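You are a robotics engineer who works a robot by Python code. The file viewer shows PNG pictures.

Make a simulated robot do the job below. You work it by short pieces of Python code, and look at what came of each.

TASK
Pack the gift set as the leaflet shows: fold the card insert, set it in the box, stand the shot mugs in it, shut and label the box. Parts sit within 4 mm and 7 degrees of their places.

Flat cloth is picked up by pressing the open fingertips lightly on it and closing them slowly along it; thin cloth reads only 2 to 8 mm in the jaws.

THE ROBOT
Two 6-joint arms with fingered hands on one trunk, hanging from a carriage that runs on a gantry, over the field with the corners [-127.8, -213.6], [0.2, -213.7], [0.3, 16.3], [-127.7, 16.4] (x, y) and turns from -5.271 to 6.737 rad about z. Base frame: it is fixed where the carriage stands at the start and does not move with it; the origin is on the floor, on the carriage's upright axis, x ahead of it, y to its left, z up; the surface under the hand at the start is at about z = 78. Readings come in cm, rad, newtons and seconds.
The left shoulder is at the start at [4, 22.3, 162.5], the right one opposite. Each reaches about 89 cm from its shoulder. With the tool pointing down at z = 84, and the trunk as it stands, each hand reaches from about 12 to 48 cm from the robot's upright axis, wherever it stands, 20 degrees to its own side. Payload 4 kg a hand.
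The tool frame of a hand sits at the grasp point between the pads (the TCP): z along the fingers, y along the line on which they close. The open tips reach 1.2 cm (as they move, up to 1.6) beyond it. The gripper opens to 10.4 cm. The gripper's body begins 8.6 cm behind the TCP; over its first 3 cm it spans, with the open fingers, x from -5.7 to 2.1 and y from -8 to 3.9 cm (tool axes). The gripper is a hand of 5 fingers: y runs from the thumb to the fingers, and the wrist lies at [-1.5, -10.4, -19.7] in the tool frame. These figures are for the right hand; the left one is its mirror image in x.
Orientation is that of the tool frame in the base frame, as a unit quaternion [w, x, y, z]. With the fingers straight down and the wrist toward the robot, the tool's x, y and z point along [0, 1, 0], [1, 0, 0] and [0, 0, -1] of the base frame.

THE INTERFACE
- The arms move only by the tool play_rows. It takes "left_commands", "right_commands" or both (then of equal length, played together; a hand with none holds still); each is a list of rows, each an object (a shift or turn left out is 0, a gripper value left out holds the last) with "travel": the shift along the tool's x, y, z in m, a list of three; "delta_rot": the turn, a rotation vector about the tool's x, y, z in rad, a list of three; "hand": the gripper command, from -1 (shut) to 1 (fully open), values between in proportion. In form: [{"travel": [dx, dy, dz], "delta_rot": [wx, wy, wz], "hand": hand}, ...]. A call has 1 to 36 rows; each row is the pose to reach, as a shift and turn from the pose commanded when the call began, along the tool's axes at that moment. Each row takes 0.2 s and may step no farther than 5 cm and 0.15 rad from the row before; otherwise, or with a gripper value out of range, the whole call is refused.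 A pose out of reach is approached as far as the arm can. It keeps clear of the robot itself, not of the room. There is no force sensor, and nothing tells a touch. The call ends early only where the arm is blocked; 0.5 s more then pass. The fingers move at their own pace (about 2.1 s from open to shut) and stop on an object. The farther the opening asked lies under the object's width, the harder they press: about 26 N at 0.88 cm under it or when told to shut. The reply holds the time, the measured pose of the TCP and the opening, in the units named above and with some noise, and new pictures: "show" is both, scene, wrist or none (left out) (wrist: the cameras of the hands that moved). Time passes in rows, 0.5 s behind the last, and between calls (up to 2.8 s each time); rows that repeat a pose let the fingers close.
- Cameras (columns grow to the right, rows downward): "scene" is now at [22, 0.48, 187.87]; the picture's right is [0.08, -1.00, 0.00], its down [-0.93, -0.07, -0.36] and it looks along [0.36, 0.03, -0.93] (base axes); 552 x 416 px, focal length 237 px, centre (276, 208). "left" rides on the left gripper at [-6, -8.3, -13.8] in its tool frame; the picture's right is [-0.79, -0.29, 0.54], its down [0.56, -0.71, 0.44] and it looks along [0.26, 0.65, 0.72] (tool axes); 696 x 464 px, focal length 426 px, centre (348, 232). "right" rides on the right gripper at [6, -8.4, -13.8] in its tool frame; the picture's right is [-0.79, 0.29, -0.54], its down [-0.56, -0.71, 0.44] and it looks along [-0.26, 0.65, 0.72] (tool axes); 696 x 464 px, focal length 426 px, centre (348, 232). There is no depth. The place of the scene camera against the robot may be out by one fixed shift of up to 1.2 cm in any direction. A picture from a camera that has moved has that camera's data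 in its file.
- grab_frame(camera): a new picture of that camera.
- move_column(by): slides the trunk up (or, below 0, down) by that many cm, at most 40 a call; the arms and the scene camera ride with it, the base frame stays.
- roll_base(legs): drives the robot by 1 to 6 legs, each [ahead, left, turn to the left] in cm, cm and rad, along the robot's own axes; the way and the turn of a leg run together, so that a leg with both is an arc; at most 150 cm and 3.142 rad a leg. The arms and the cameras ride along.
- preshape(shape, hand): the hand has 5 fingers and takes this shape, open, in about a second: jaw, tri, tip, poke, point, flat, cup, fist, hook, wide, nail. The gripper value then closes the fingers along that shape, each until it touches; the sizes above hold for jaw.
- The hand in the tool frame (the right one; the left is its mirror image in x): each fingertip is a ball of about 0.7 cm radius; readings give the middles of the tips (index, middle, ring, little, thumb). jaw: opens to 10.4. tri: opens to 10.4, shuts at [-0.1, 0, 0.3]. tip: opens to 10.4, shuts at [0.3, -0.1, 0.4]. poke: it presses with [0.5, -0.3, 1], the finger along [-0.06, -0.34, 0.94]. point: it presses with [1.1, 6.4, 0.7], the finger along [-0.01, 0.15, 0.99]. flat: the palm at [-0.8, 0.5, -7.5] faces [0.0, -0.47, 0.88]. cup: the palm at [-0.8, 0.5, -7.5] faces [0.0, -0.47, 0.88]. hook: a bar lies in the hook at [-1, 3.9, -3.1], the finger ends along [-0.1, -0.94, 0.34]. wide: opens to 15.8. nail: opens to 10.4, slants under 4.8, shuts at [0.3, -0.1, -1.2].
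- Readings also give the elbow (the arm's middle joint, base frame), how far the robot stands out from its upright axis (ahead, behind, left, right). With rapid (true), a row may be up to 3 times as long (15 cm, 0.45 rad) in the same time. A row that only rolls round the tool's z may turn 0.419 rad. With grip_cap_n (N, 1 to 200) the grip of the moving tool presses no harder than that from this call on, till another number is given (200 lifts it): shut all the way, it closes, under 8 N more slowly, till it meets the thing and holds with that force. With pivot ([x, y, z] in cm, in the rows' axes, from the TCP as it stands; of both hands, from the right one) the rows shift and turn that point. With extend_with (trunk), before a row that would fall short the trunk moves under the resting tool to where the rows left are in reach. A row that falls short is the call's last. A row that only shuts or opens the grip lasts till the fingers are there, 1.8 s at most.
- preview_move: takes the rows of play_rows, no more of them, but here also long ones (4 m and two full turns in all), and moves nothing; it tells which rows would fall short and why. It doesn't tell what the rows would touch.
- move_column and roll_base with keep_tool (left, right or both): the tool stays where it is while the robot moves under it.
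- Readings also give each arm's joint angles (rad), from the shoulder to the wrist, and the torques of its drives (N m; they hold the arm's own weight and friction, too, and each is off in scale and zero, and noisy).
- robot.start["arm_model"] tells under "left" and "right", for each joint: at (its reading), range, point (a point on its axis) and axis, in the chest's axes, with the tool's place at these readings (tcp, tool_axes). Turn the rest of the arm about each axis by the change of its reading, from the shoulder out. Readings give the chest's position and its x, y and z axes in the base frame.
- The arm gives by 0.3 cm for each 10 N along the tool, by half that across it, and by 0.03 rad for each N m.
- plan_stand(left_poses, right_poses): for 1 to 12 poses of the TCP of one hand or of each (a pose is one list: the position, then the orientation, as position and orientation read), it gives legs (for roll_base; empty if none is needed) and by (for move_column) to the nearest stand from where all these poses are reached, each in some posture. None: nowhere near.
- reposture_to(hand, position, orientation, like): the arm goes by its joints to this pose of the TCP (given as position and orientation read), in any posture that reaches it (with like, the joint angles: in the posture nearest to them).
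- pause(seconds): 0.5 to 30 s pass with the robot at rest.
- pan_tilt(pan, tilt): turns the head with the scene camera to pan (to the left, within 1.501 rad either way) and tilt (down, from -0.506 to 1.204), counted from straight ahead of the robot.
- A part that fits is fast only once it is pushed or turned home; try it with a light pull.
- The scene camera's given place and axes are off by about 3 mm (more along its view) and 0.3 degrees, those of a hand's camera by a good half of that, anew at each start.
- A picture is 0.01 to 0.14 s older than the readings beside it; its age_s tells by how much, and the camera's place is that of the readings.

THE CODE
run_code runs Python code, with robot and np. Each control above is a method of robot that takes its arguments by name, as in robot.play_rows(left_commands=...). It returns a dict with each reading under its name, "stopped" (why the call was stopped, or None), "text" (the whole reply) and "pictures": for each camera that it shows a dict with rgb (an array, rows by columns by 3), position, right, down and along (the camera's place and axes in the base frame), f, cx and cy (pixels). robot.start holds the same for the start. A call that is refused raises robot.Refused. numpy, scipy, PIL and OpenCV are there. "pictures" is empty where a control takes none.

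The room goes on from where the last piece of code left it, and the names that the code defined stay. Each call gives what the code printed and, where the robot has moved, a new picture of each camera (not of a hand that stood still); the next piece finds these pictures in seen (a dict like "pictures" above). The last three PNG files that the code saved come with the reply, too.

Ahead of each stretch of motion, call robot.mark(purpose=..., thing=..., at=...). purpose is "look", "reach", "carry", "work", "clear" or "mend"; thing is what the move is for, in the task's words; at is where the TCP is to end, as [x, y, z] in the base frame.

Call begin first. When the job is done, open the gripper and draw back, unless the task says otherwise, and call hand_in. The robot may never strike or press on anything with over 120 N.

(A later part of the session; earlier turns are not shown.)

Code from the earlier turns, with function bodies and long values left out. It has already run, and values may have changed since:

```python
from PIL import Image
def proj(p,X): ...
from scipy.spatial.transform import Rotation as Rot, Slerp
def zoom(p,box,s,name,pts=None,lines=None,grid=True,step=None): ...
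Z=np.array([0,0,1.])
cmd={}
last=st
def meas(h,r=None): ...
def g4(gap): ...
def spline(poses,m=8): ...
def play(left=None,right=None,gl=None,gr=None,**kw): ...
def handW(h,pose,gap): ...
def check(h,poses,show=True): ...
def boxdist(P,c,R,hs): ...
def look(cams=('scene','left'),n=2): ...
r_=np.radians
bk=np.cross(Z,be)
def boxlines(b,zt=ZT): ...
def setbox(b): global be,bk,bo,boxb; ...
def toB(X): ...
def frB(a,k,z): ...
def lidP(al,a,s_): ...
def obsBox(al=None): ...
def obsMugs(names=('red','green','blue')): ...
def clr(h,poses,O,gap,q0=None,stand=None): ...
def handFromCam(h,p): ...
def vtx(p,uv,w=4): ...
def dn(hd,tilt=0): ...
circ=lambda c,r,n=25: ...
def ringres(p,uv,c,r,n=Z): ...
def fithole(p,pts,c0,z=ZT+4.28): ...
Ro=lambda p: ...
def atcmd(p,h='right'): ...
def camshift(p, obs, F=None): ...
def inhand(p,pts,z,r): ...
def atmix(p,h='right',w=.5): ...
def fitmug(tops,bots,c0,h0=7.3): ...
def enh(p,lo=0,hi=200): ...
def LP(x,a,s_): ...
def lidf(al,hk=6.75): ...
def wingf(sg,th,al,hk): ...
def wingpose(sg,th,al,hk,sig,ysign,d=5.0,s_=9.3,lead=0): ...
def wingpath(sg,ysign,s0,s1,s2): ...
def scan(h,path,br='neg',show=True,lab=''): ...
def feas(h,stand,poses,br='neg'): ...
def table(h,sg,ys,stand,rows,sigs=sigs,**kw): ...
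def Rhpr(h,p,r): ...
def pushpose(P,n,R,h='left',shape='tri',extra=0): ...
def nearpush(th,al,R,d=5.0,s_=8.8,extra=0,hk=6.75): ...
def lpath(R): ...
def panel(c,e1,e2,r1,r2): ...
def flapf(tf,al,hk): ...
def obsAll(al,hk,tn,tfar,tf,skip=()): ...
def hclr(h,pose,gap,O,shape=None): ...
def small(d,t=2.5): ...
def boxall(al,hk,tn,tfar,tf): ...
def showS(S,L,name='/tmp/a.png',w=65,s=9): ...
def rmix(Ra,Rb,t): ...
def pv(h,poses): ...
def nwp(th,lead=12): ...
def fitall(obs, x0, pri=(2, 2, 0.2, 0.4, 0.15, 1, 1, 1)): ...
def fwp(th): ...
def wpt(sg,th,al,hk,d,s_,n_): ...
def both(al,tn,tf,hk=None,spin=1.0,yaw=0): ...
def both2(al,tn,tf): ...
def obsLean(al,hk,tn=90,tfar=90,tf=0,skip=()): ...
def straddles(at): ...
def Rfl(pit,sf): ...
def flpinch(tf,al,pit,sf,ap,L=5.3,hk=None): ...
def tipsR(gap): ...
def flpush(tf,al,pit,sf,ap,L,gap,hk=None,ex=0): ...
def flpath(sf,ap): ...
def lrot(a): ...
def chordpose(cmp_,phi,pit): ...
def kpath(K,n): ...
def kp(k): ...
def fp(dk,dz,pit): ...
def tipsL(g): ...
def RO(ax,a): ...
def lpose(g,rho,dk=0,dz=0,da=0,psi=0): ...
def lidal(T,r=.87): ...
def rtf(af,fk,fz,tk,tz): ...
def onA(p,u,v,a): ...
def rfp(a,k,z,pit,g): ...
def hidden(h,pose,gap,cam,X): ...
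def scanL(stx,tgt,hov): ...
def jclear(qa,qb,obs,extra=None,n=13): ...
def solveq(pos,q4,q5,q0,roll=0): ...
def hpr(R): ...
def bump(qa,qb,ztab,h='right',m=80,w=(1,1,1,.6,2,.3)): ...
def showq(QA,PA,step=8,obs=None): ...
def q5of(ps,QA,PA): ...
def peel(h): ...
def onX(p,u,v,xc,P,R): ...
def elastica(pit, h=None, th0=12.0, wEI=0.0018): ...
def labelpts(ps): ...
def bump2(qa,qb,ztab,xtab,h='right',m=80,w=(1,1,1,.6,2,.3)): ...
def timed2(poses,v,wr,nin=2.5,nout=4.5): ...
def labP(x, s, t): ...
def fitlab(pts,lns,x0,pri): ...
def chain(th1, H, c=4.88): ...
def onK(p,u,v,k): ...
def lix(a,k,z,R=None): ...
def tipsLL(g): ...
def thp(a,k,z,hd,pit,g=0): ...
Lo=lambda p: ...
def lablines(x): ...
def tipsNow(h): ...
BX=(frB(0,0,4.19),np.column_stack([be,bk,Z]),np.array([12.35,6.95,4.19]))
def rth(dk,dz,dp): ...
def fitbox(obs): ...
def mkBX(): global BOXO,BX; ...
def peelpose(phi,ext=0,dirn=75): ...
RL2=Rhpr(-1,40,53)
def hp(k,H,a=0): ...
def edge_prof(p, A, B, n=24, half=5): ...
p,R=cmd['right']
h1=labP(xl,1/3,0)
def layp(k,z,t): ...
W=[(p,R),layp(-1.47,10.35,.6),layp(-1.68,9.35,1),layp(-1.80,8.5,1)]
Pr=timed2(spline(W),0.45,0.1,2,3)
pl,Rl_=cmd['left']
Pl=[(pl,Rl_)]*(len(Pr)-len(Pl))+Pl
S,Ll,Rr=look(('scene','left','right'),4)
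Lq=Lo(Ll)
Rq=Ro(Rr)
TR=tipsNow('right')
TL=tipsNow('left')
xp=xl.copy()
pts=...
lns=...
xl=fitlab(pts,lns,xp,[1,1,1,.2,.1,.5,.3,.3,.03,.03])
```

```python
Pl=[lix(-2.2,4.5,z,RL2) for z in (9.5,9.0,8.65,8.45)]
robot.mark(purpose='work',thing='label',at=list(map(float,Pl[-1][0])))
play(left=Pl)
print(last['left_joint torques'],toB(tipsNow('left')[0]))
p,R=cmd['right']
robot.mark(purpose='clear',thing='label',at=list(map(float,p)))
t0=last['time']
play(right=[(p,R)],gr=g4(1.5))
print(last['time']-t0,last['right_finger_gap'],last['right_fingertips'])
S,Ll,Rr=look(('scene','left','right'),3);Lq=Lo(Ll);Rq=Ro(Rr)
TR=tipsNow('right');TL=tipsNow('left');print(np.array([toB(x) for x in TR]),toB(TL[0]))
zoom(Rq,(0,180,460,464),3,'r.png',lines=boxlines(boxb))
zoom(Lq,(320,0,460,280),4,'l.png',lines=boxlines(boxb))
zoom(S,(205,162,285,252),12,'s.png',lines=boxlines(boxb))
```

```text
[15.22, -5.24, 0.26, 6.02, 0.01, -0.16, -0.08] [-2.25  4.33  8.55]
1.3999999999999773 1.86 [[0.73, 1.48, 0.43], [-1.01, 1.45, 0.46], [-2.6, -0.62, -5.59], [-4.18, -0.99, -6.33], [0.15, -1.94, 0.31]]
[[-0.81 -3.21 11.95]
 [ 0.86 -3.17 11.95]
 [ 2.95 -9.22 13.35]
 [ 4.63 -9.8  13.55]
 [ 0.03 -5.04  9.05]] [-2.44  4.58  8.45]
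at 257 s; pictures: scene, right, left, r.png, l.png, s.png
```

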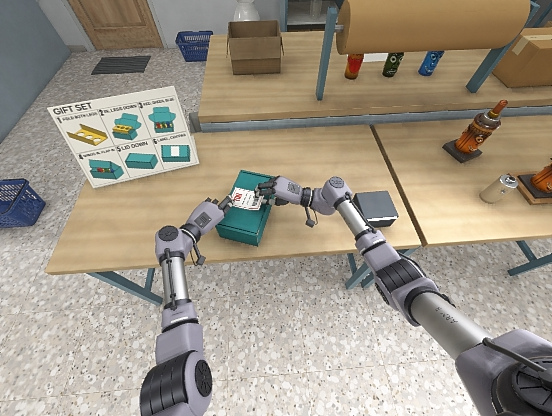

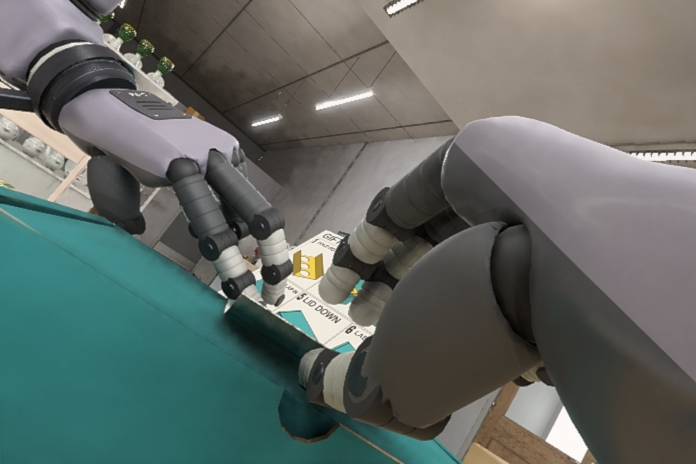

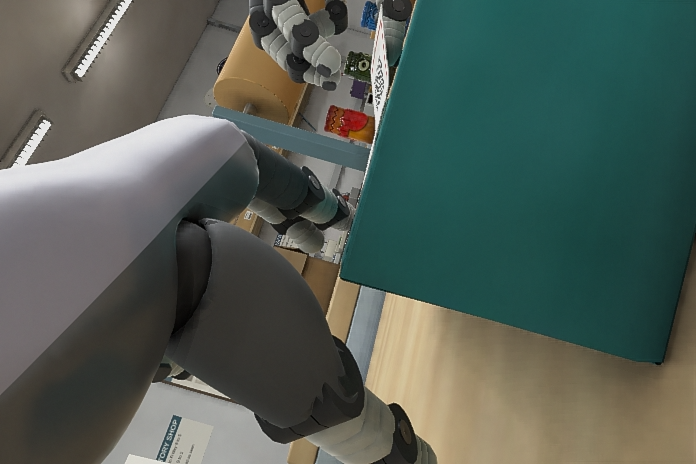

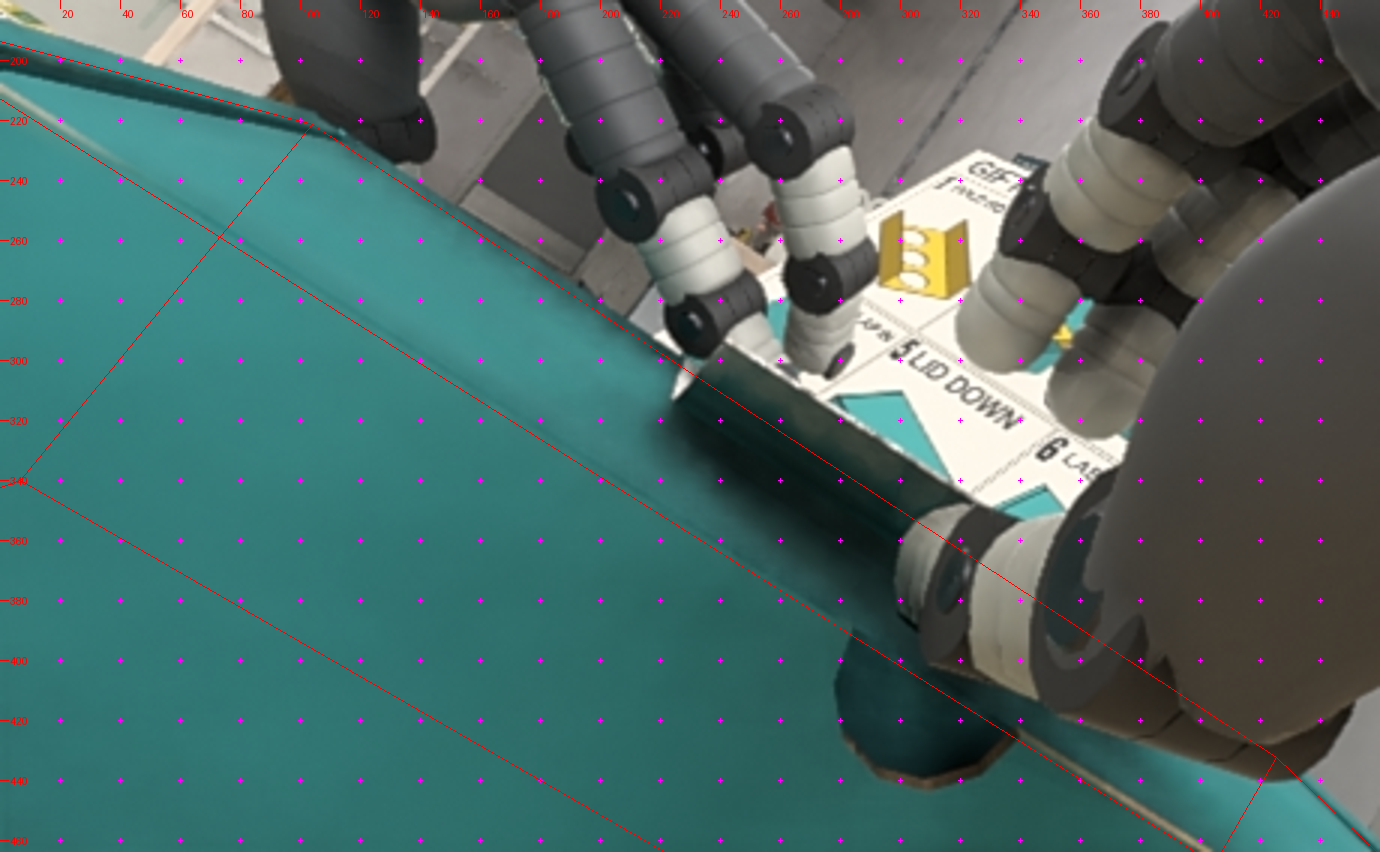

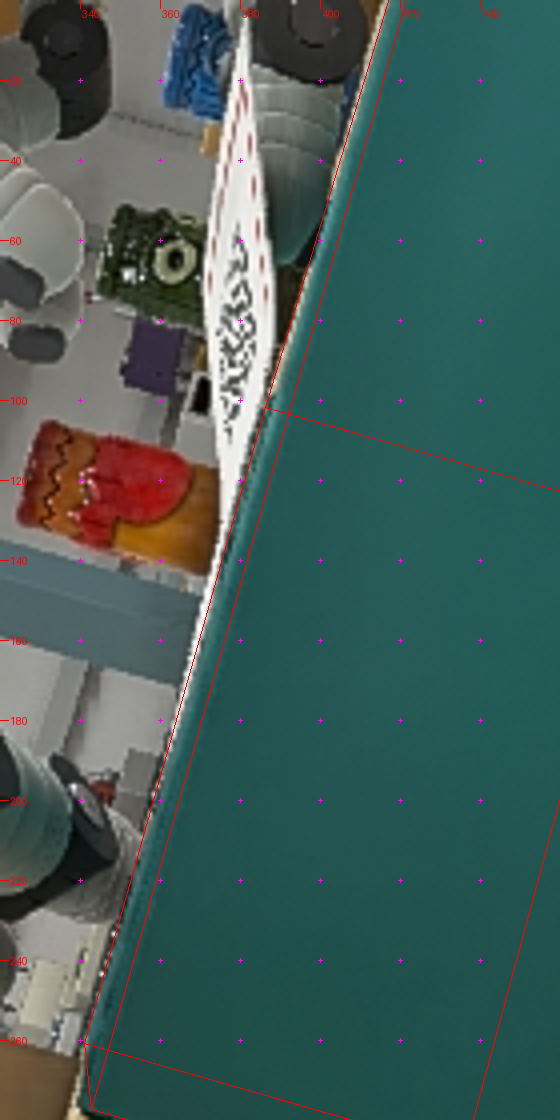

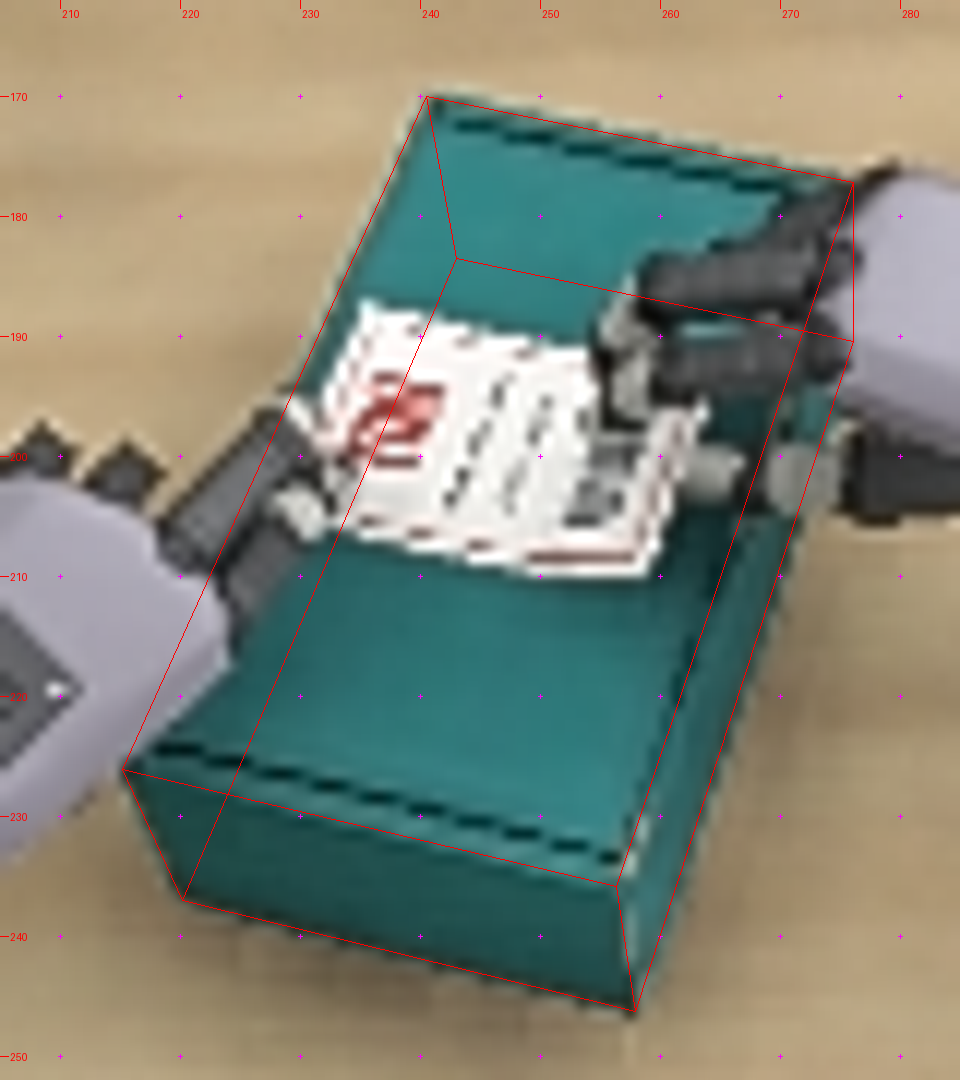

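```python
TH=np.array([0.12,-1.9,0.3])
def tp(a,k,z,R):return frB(a,k,z)-R@TH,R
p,R=cmd['right'];print(toB(p+R@TH))
t0=toB(p+R@TH)
for hd,pit in [(72,46),(70,48),(68,50),(66,50)]:
    R5=Rhpr(hd,pit,0)
    Rm=Slerp([0,1],Rot.from_matrix([R,R5]))(0.35).as_matrix()
    W=[(p,R),tp(0,t0[1]-1.2,t0[2]+0.1,R),tp(0,t0[1]-2.3,t0[2]+0.6,R),tp(0,-6.3,11.3,Rm),tp(0,-2.5,11.2,R5),tp(0,0.9,10.0,R5)]
    P=timed2(spline(W),0.9,0.07,2.5,3)
    st_=[tp(0,k,8.4,R5) for k in (0.9,-2,-4.8)]
    check('right',P+st_)
    Pw,rw=handW('left',cmd['left'],9.6)
    out=[]
    for ps in [P[-1]]+st_:
        Pq,rq=handW('right',ps,2.3);dd=boxdist(Pq,*BX)-rq
        out.append((np.round((np.linalg.norm(Pq[:,None]-Pw[None],axis=2)-rq[:,None]-rw[None]).min(),1),np.round(np.sort(dd)[:3],1)))
    print(hd,pit,out)
```

```text
[-0.03 -4.89  8.98]
right rows 20 fail -1 margin 0.61 maxstep 0.14 qend [ 0.38  0.32  1.36  1.52 -0.91 -1.21]
72 46 [(np.float64(1.7), array([0.9, 1.3, 1.8])), (np.float64(1.2), array([-0.7, -0.3,  0.2])), (np.float64(3.0), array([-0.7, -0.3,  0.2])), (np.float64(5.2), array([-0.7, -0.3,  0.4]))]
right rows 20 fail -1 margin 0.59 maxstep 0.15 qend [ 0.36  0.3   1.41  1.42 -0.89 -1.13]
70 48 [(np.float64(1.7), array([0.9, 1.4, 1.9])), (np.float64(1.2), array([-0.7, -0.2,  0.3])), (np.float64(2.9), array([-0.7, -0.2,  0.3])), (np.float64(5.1), array([-0.7, -0.2,  0.4]))]
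right rows 20 fail -1 margin 0.57 maxstep 0.16 qend [ 0.35  0.28  1.45  1.32 -0.87 -1.04]
68 50 [(np.float64(1.7), array([0.9, 1.4, 2. ])), (np.float64(1.2), array([-0.7, -0.2,  0.4])), (np.float64(2.9), array([-0.7, -0.2,  0.4])), (np.float64(5.1), array([-0.7, -0.2,  0.5]))]
right rows 20 fail -1 margin 0.56 maxstep 0.17 qend [ 0.33  0.27  1.48  1.27 -0.84 -1.01]
66 50 [(np.float64(1.8), array([0.9, 1.4, 2. ])), (np.float64(1.3), array([-0.7, -0.2,  0.4])), (np.float64(2.9), array([-0.7, -0.2,  0.4])), (np.float64(5.1), array([-0.7, -0.2,  0.5]))]
at 257 s; pictures: none, as the robot has not moved
```

```python
R5=Rhpr(69,50,0)
Rm=Slerp([0,1],Rot.from_matrix([R,R5]))(0.35).as_matrix()
W=[(p,R),tp(0,t0[1]-1.2,t0[2]+0.12,R),tp(0,t0[1]-2.3,t0[2]+0.6,R),tp(0,-6.3,11.3,Rm),tp(0,-2.5,11.2,R5),tp(0,0.9,10.0,R5)]
P=timed2(spline(W),0.9,0.07,3,3);print(len(P))
robot.mark(purpose='reach',thing='label',at=list(map(float,P[-1][0])))
play(right=P)
S,Ll,Rr=look(('scene','left','right'),3);Lq=Lo(Ll);Rq=Ro(Rr)
TR=tipsNow('right');TL=tipsNow('left');print(np.array([toB(x) for x in TR]),toB(TL[0]),last['right_joint torques'],last['right_finger_gap'])
ideal=[[frB(a,k,8.27+0.017*k) for a,k in((-3.815,-5.55),(3.815,-5.55),(3.815,5.8),(-3.815,5.8),(-3.815,-5.55))]]
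zoom(Rq,(0,180,460,464),3,'r.png',lines=boxlines(boxb)+ideal)
zoom(Lq,(320,0,460,280),4,'l.png',lines=boxlines(boxb))
zoom(S,(205,162,285,252),12,'s.png',lines=boxlines(boxb)+ideal)
```

```text
17
[[-0.47  3.46 12.25]
 [ 1.27  3.32 12.15]
 [ 2.66 -2.23 15.45]
 [ 4.21 -2.75 15.75]
 [ 0.38  1.   10.35]] [-2.38  4.71  8.35] [15.72, 0.75, -0.48, 3.76, 0.66, 0.13, 0.11] 1.57
at 261 s; pictures: scene, right, r.png, l.png, s.png
```

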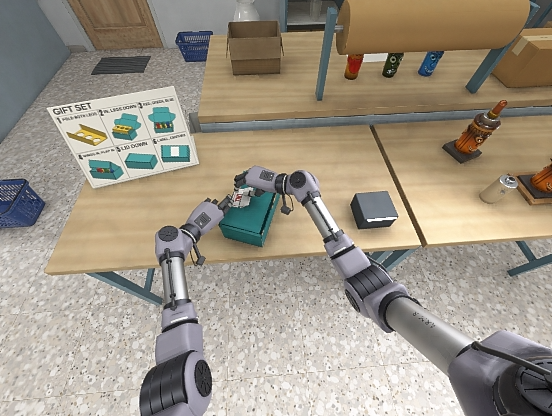

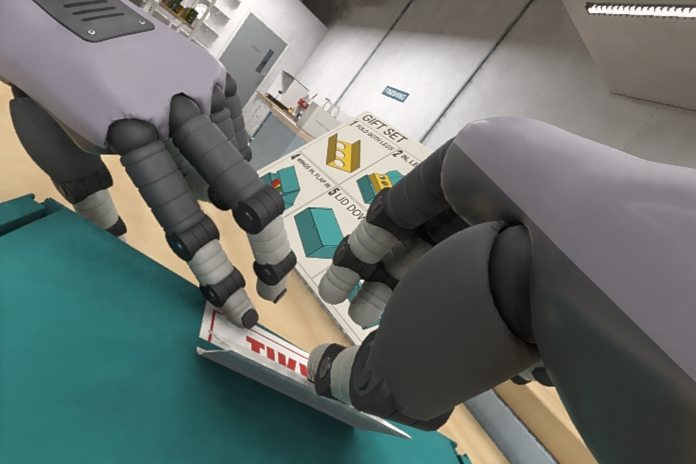

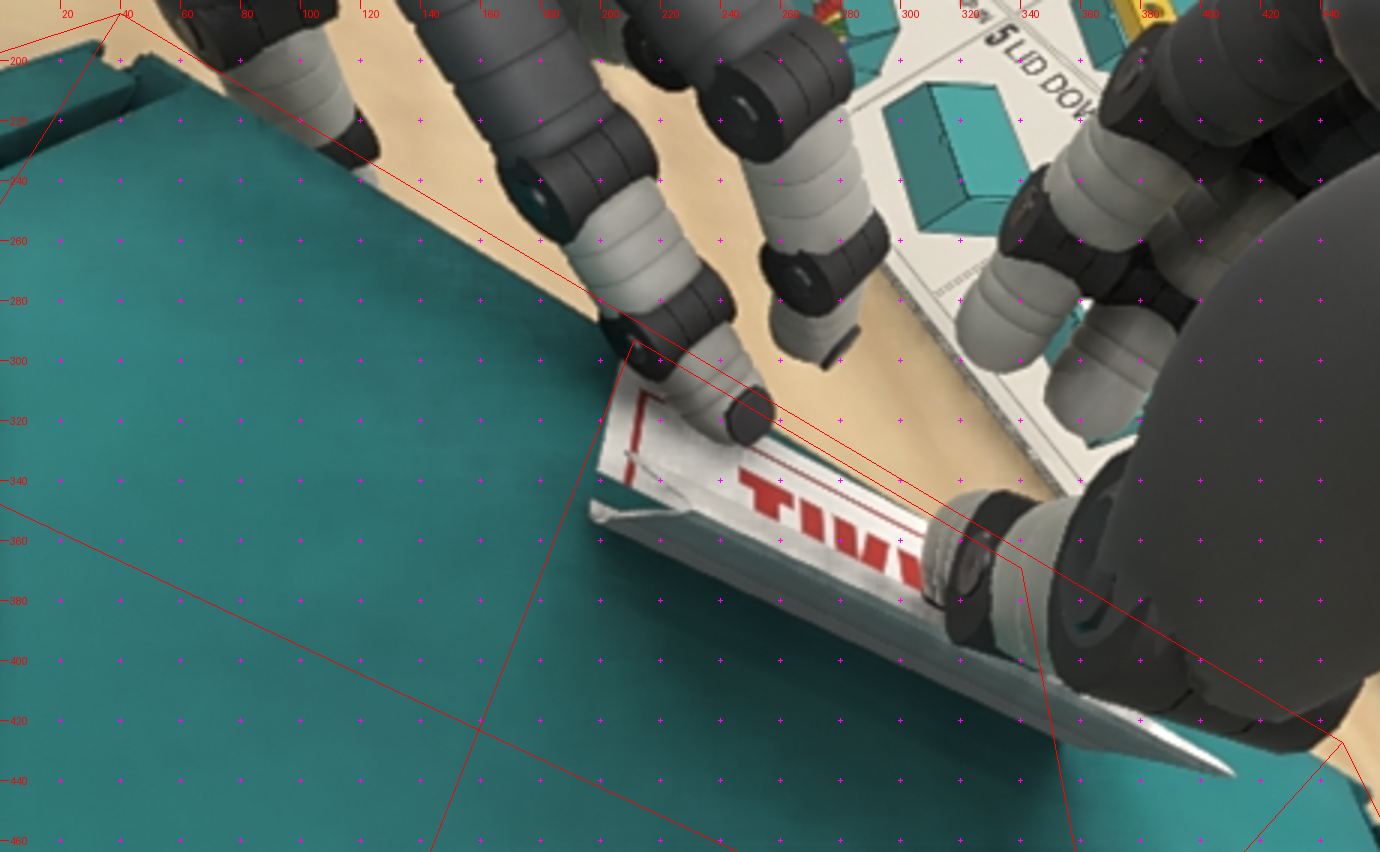

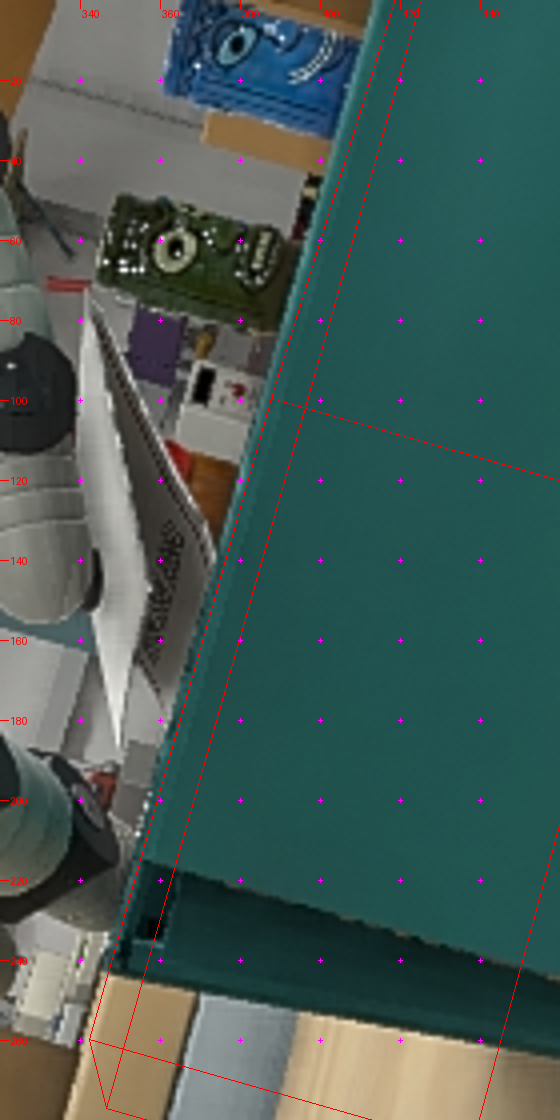

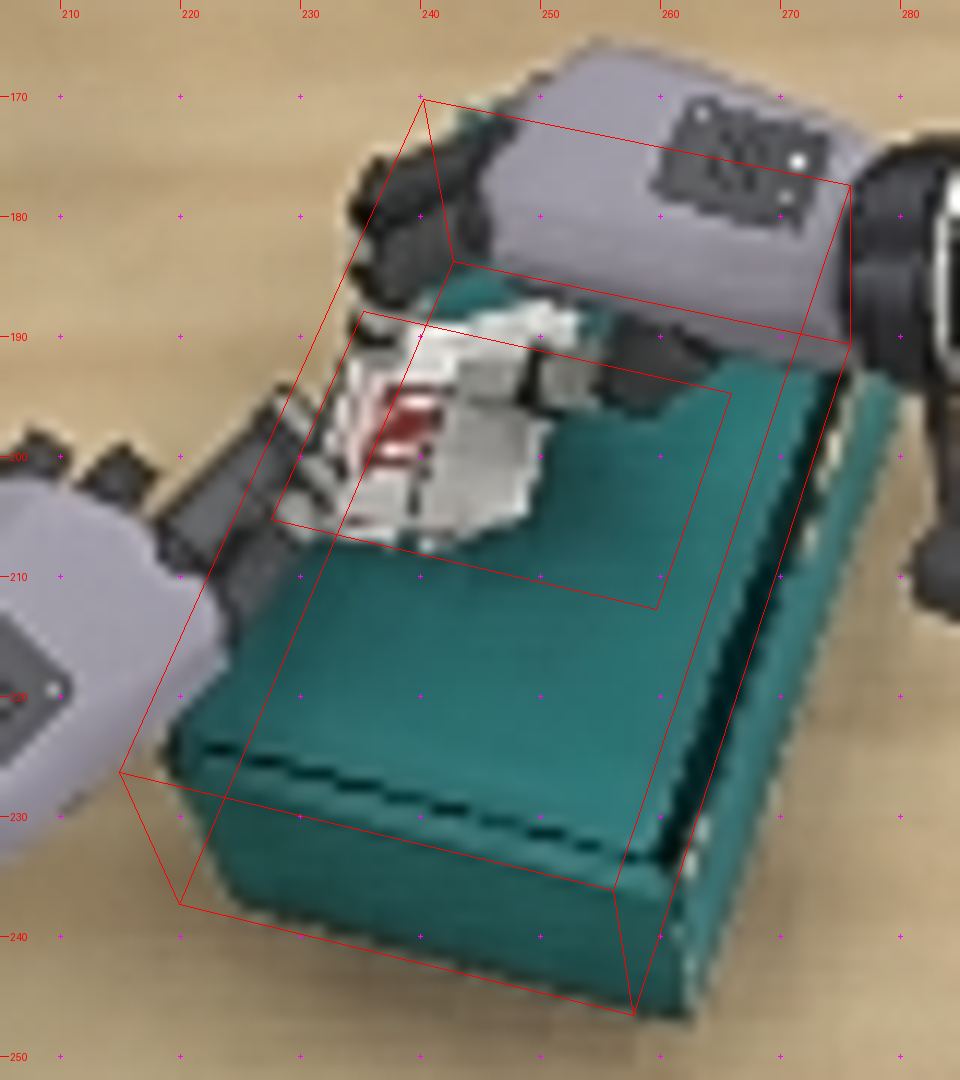

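```python
S,Ll,Rr=look(('scene','left','right'),6);Lq=Lo(Ll);Rq=Ro(Rr)
zoom(Rq,(180,290,430,464),5.5,'r.png',pts=list(TR)+[TL[0]])
zoom(Lq,(280,40,400,250),5,'l.png',pts=list(TR)+[TL[0]])
Image.fromarray(Ll['rgb']).resize((1392,928),Image.BICUBIC).save('s.png')
print(toB(Rq['position']),toB(Lq['position']))
```

```text
[ -6.02 -13.07  17.25] [-22.55   6.41   8.43]
at 261 s; pictures: r.png, l.png, s.png
```

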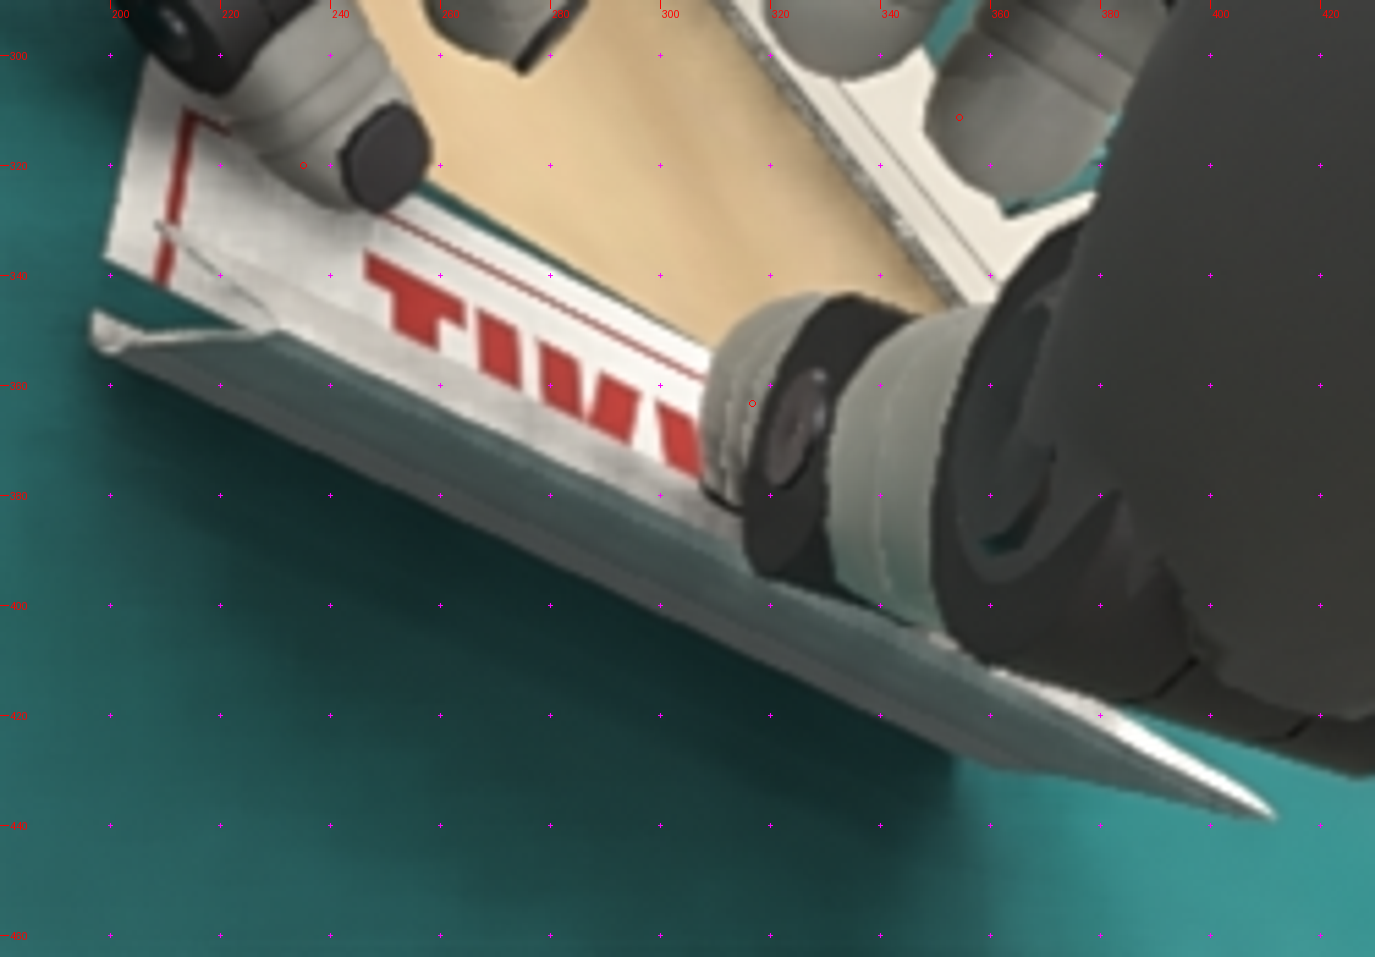

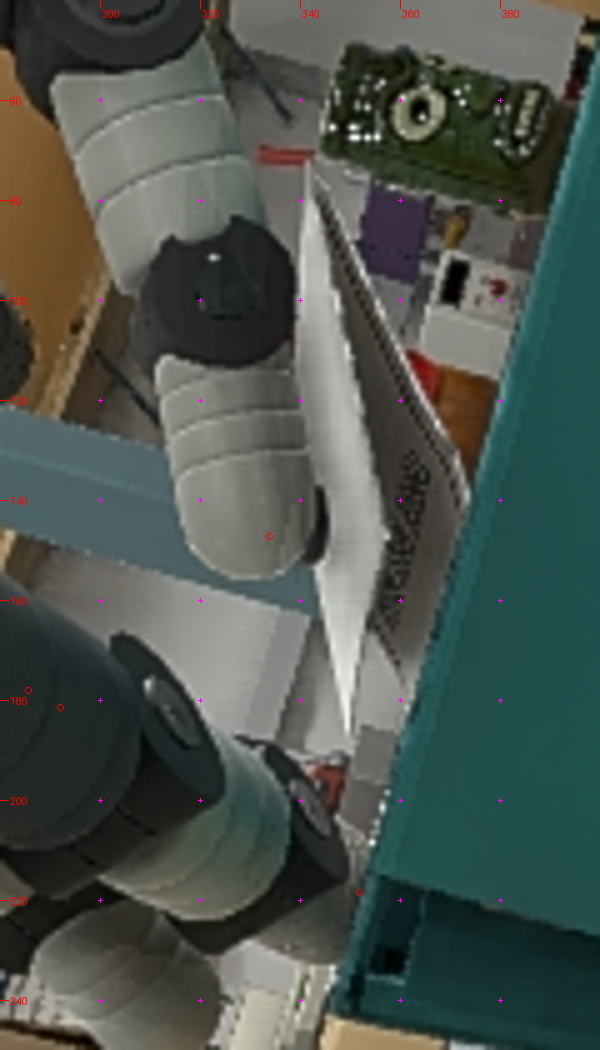

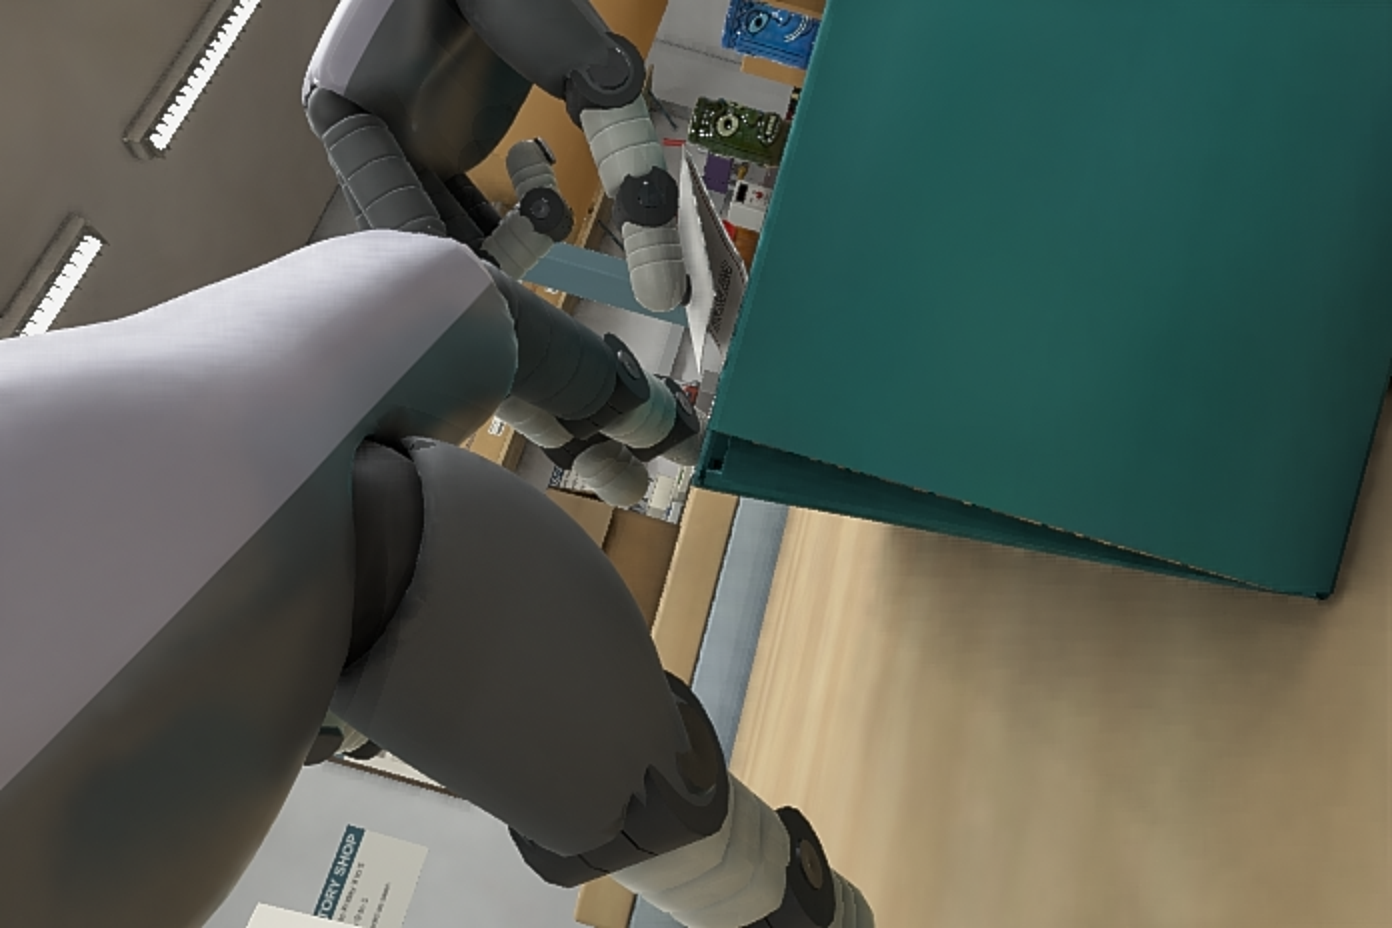

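```python
p,R=cmd['right'];p1=p+4.2*Z+0.5*bk
P=timed2([(p,R),(p1,R)],0.7,0.1,2,2.5);pv('right',P)
robot.mark(purpose='mend',thing='label',at=list(map(float,p1)))
play(right=P)
S,Ll,Rr=look(('scene','left','right'),3);Lq=Lo(Ll);Rq=Ro(Rr)
TR=tipsNow('right');TL=tipsNow('left');print(np.array([toB(x) for x in TR]),toB(TL[0]),last['right_joint torques'],last['right_finger_gap'],last['left_joint torques'])
Image.fromarray(Ll['rgb']).resize((1392,928),Image.BICUBIC).save('l.png')
zoom(S,(205,162,285,252),12,'s.png',lines=boxlines(boxb)+ideal)
```

```text
preview right 9 every row is in reach
[[-0.54  3.97 16.45]
 [ 1.2   3.83 16.35]
 [ 2.59 -1.72 19.65]
 [ 4.24 -2.21 19.95]
 [ 0.12  1.44 14.55]] [-2.38  4.39  8.45] [18.57, 4.71, -0.53, 6.11, 0.47, 0.55, 0.12] 1.54 [16.38, -3.53, 0.3, 7.3, -0.02, 0.34, -0.1]
at 264 s; pictures: scene, right, l.png, s.png
```

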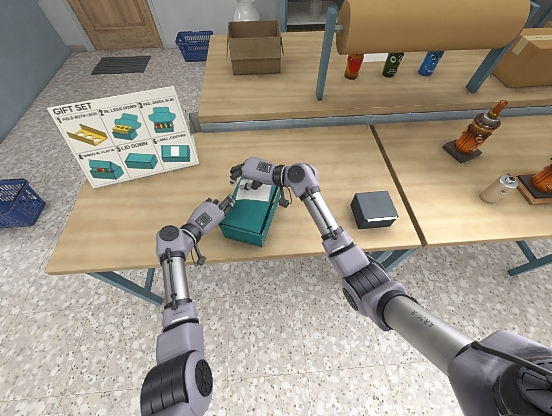

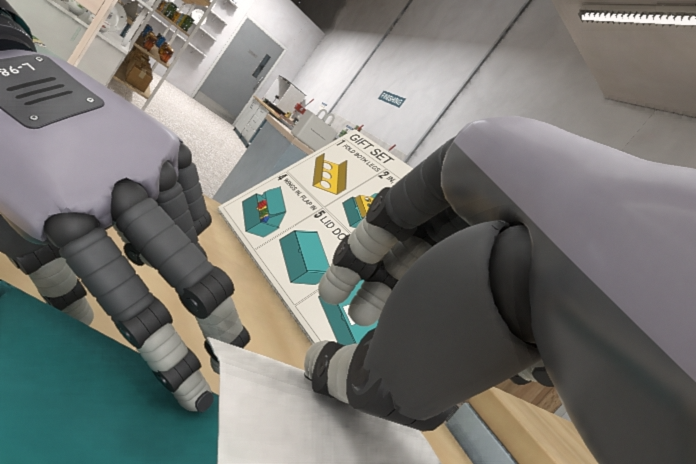

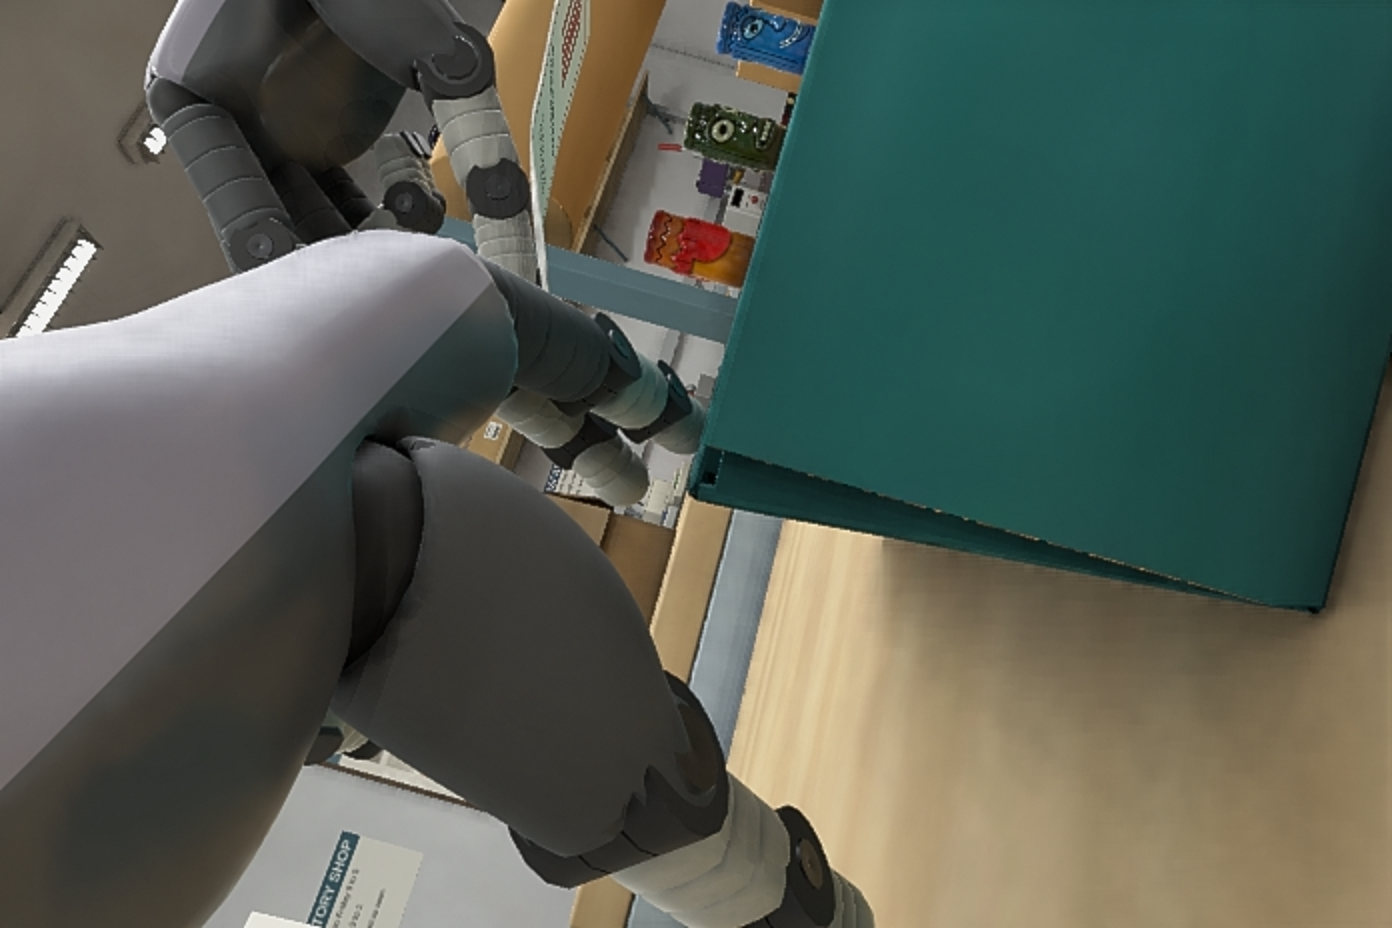

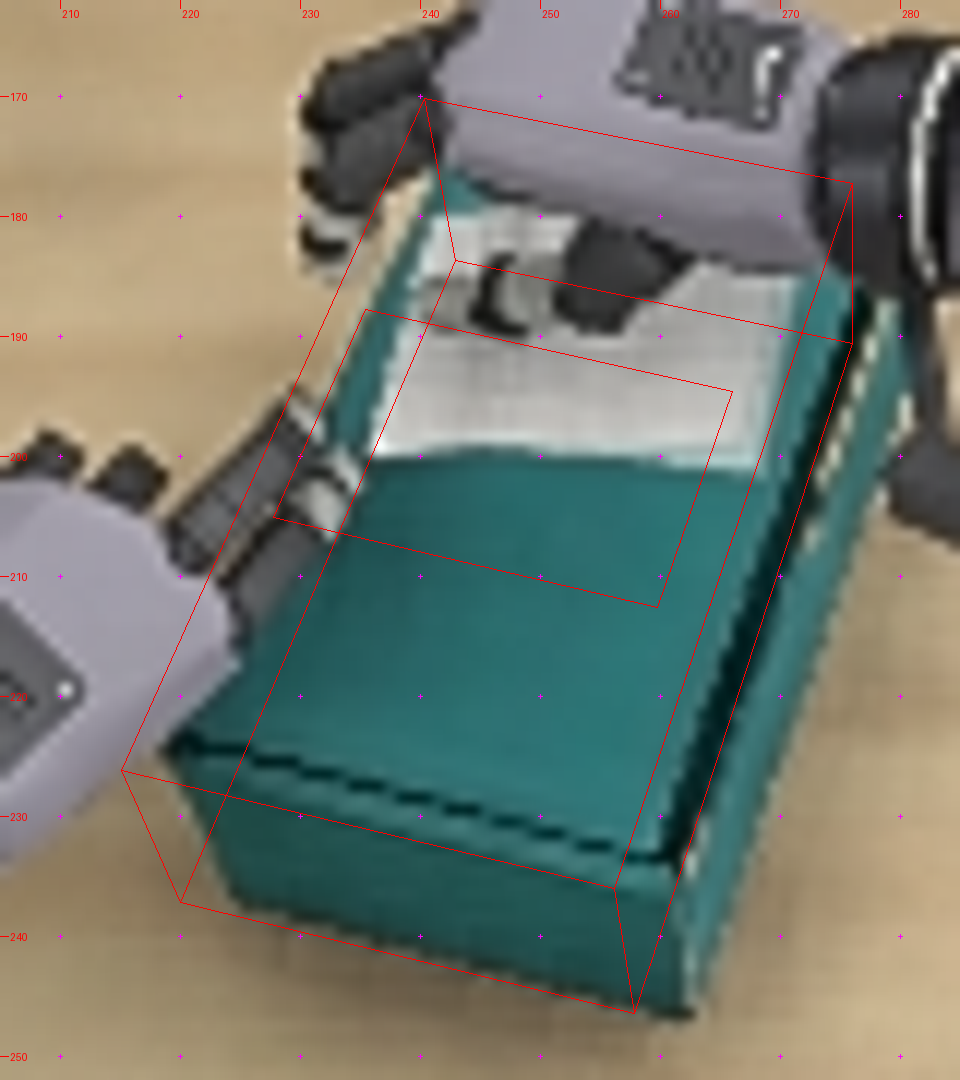

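```python
S,Ll,Rr=look(('scene','left','right'),6);Lq=Lo(Ll);Rq=Ro(Rr)
zoom(Rq,(180,300,480,464),4.5,'r.png',pts=list(TR))
zoom(Lq,(200,0,340,170),7,'l.png',pts=list(TR))
zoom(S,(225,168,285,212),18,'s.png',pts=list(TR))
print(last['text'])
```

```text
time: 263.3
left_position: [65.9, 39.32, 84.97]
left_orientation: [0.141, 0.862, 0.28, 0.398]
left_finger_gap: 9.54
left_shape: tri
left_fingertips: [[-1.19, 5.78, 0.3], [0.99, 5.59, 0.36], [2.58, -0.68, -5.51], [4.13, -1.0, -6.19], [-0.09, -5.41, 0.38]]
left_joint angles: [0.693, -0.291, 0.0, 0.819, 1.061, -0.826, -2.077]
left_joint torques: [16.38, -3.53, 0.3, 7.3, -0.02, 0.34, -0.1]
left_elbow: [18.61, 39.59, 103.51]
right_position: [69.53, 31.48, 93.85]
right_orientation: [0.065, 0.169, 0.925, 0.335]
right_finger_gap: 1.54
right_shape: tri
right_fingertips: [[0.73, 1.48, 0.43], [-1.01, 1.45, 0.46], [-2.6, -0.62, -5.59], [-4.12, -0.9, -6.2], [0.03, -1.68, 0.33]]
right_joint angles: [0.506, 0.168, 0.0, 1.424, 1.126, -0.953, -0.92]
right_joint torques: [18.57, 4.71, -0.53, 6.11, 0.47, 0.55, 0.12]
right_elbow: [33.48, 1.88, 99.08]
right joints allow a turn about the tool's z of: [3.665, -1.396]
trunk travel left (down, up): [-44.4, 35.6]
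robot x, y, heading: [-0.42, 16.31, 0.47]
stands out: [72.4, 9.4, 29.2, 38.8]
chest position: [-0.1, 16.2, 127.18]
chest axes: [[0.8912, 0.4537, 0.0], [-0.4537, 0.8912, -0.0002], [-0.0001, 0.0002, 1.0]]
head pan, tilt: [-0.55, 1.002]
at 264 s; pictures: r.png, l.png, s.png
```

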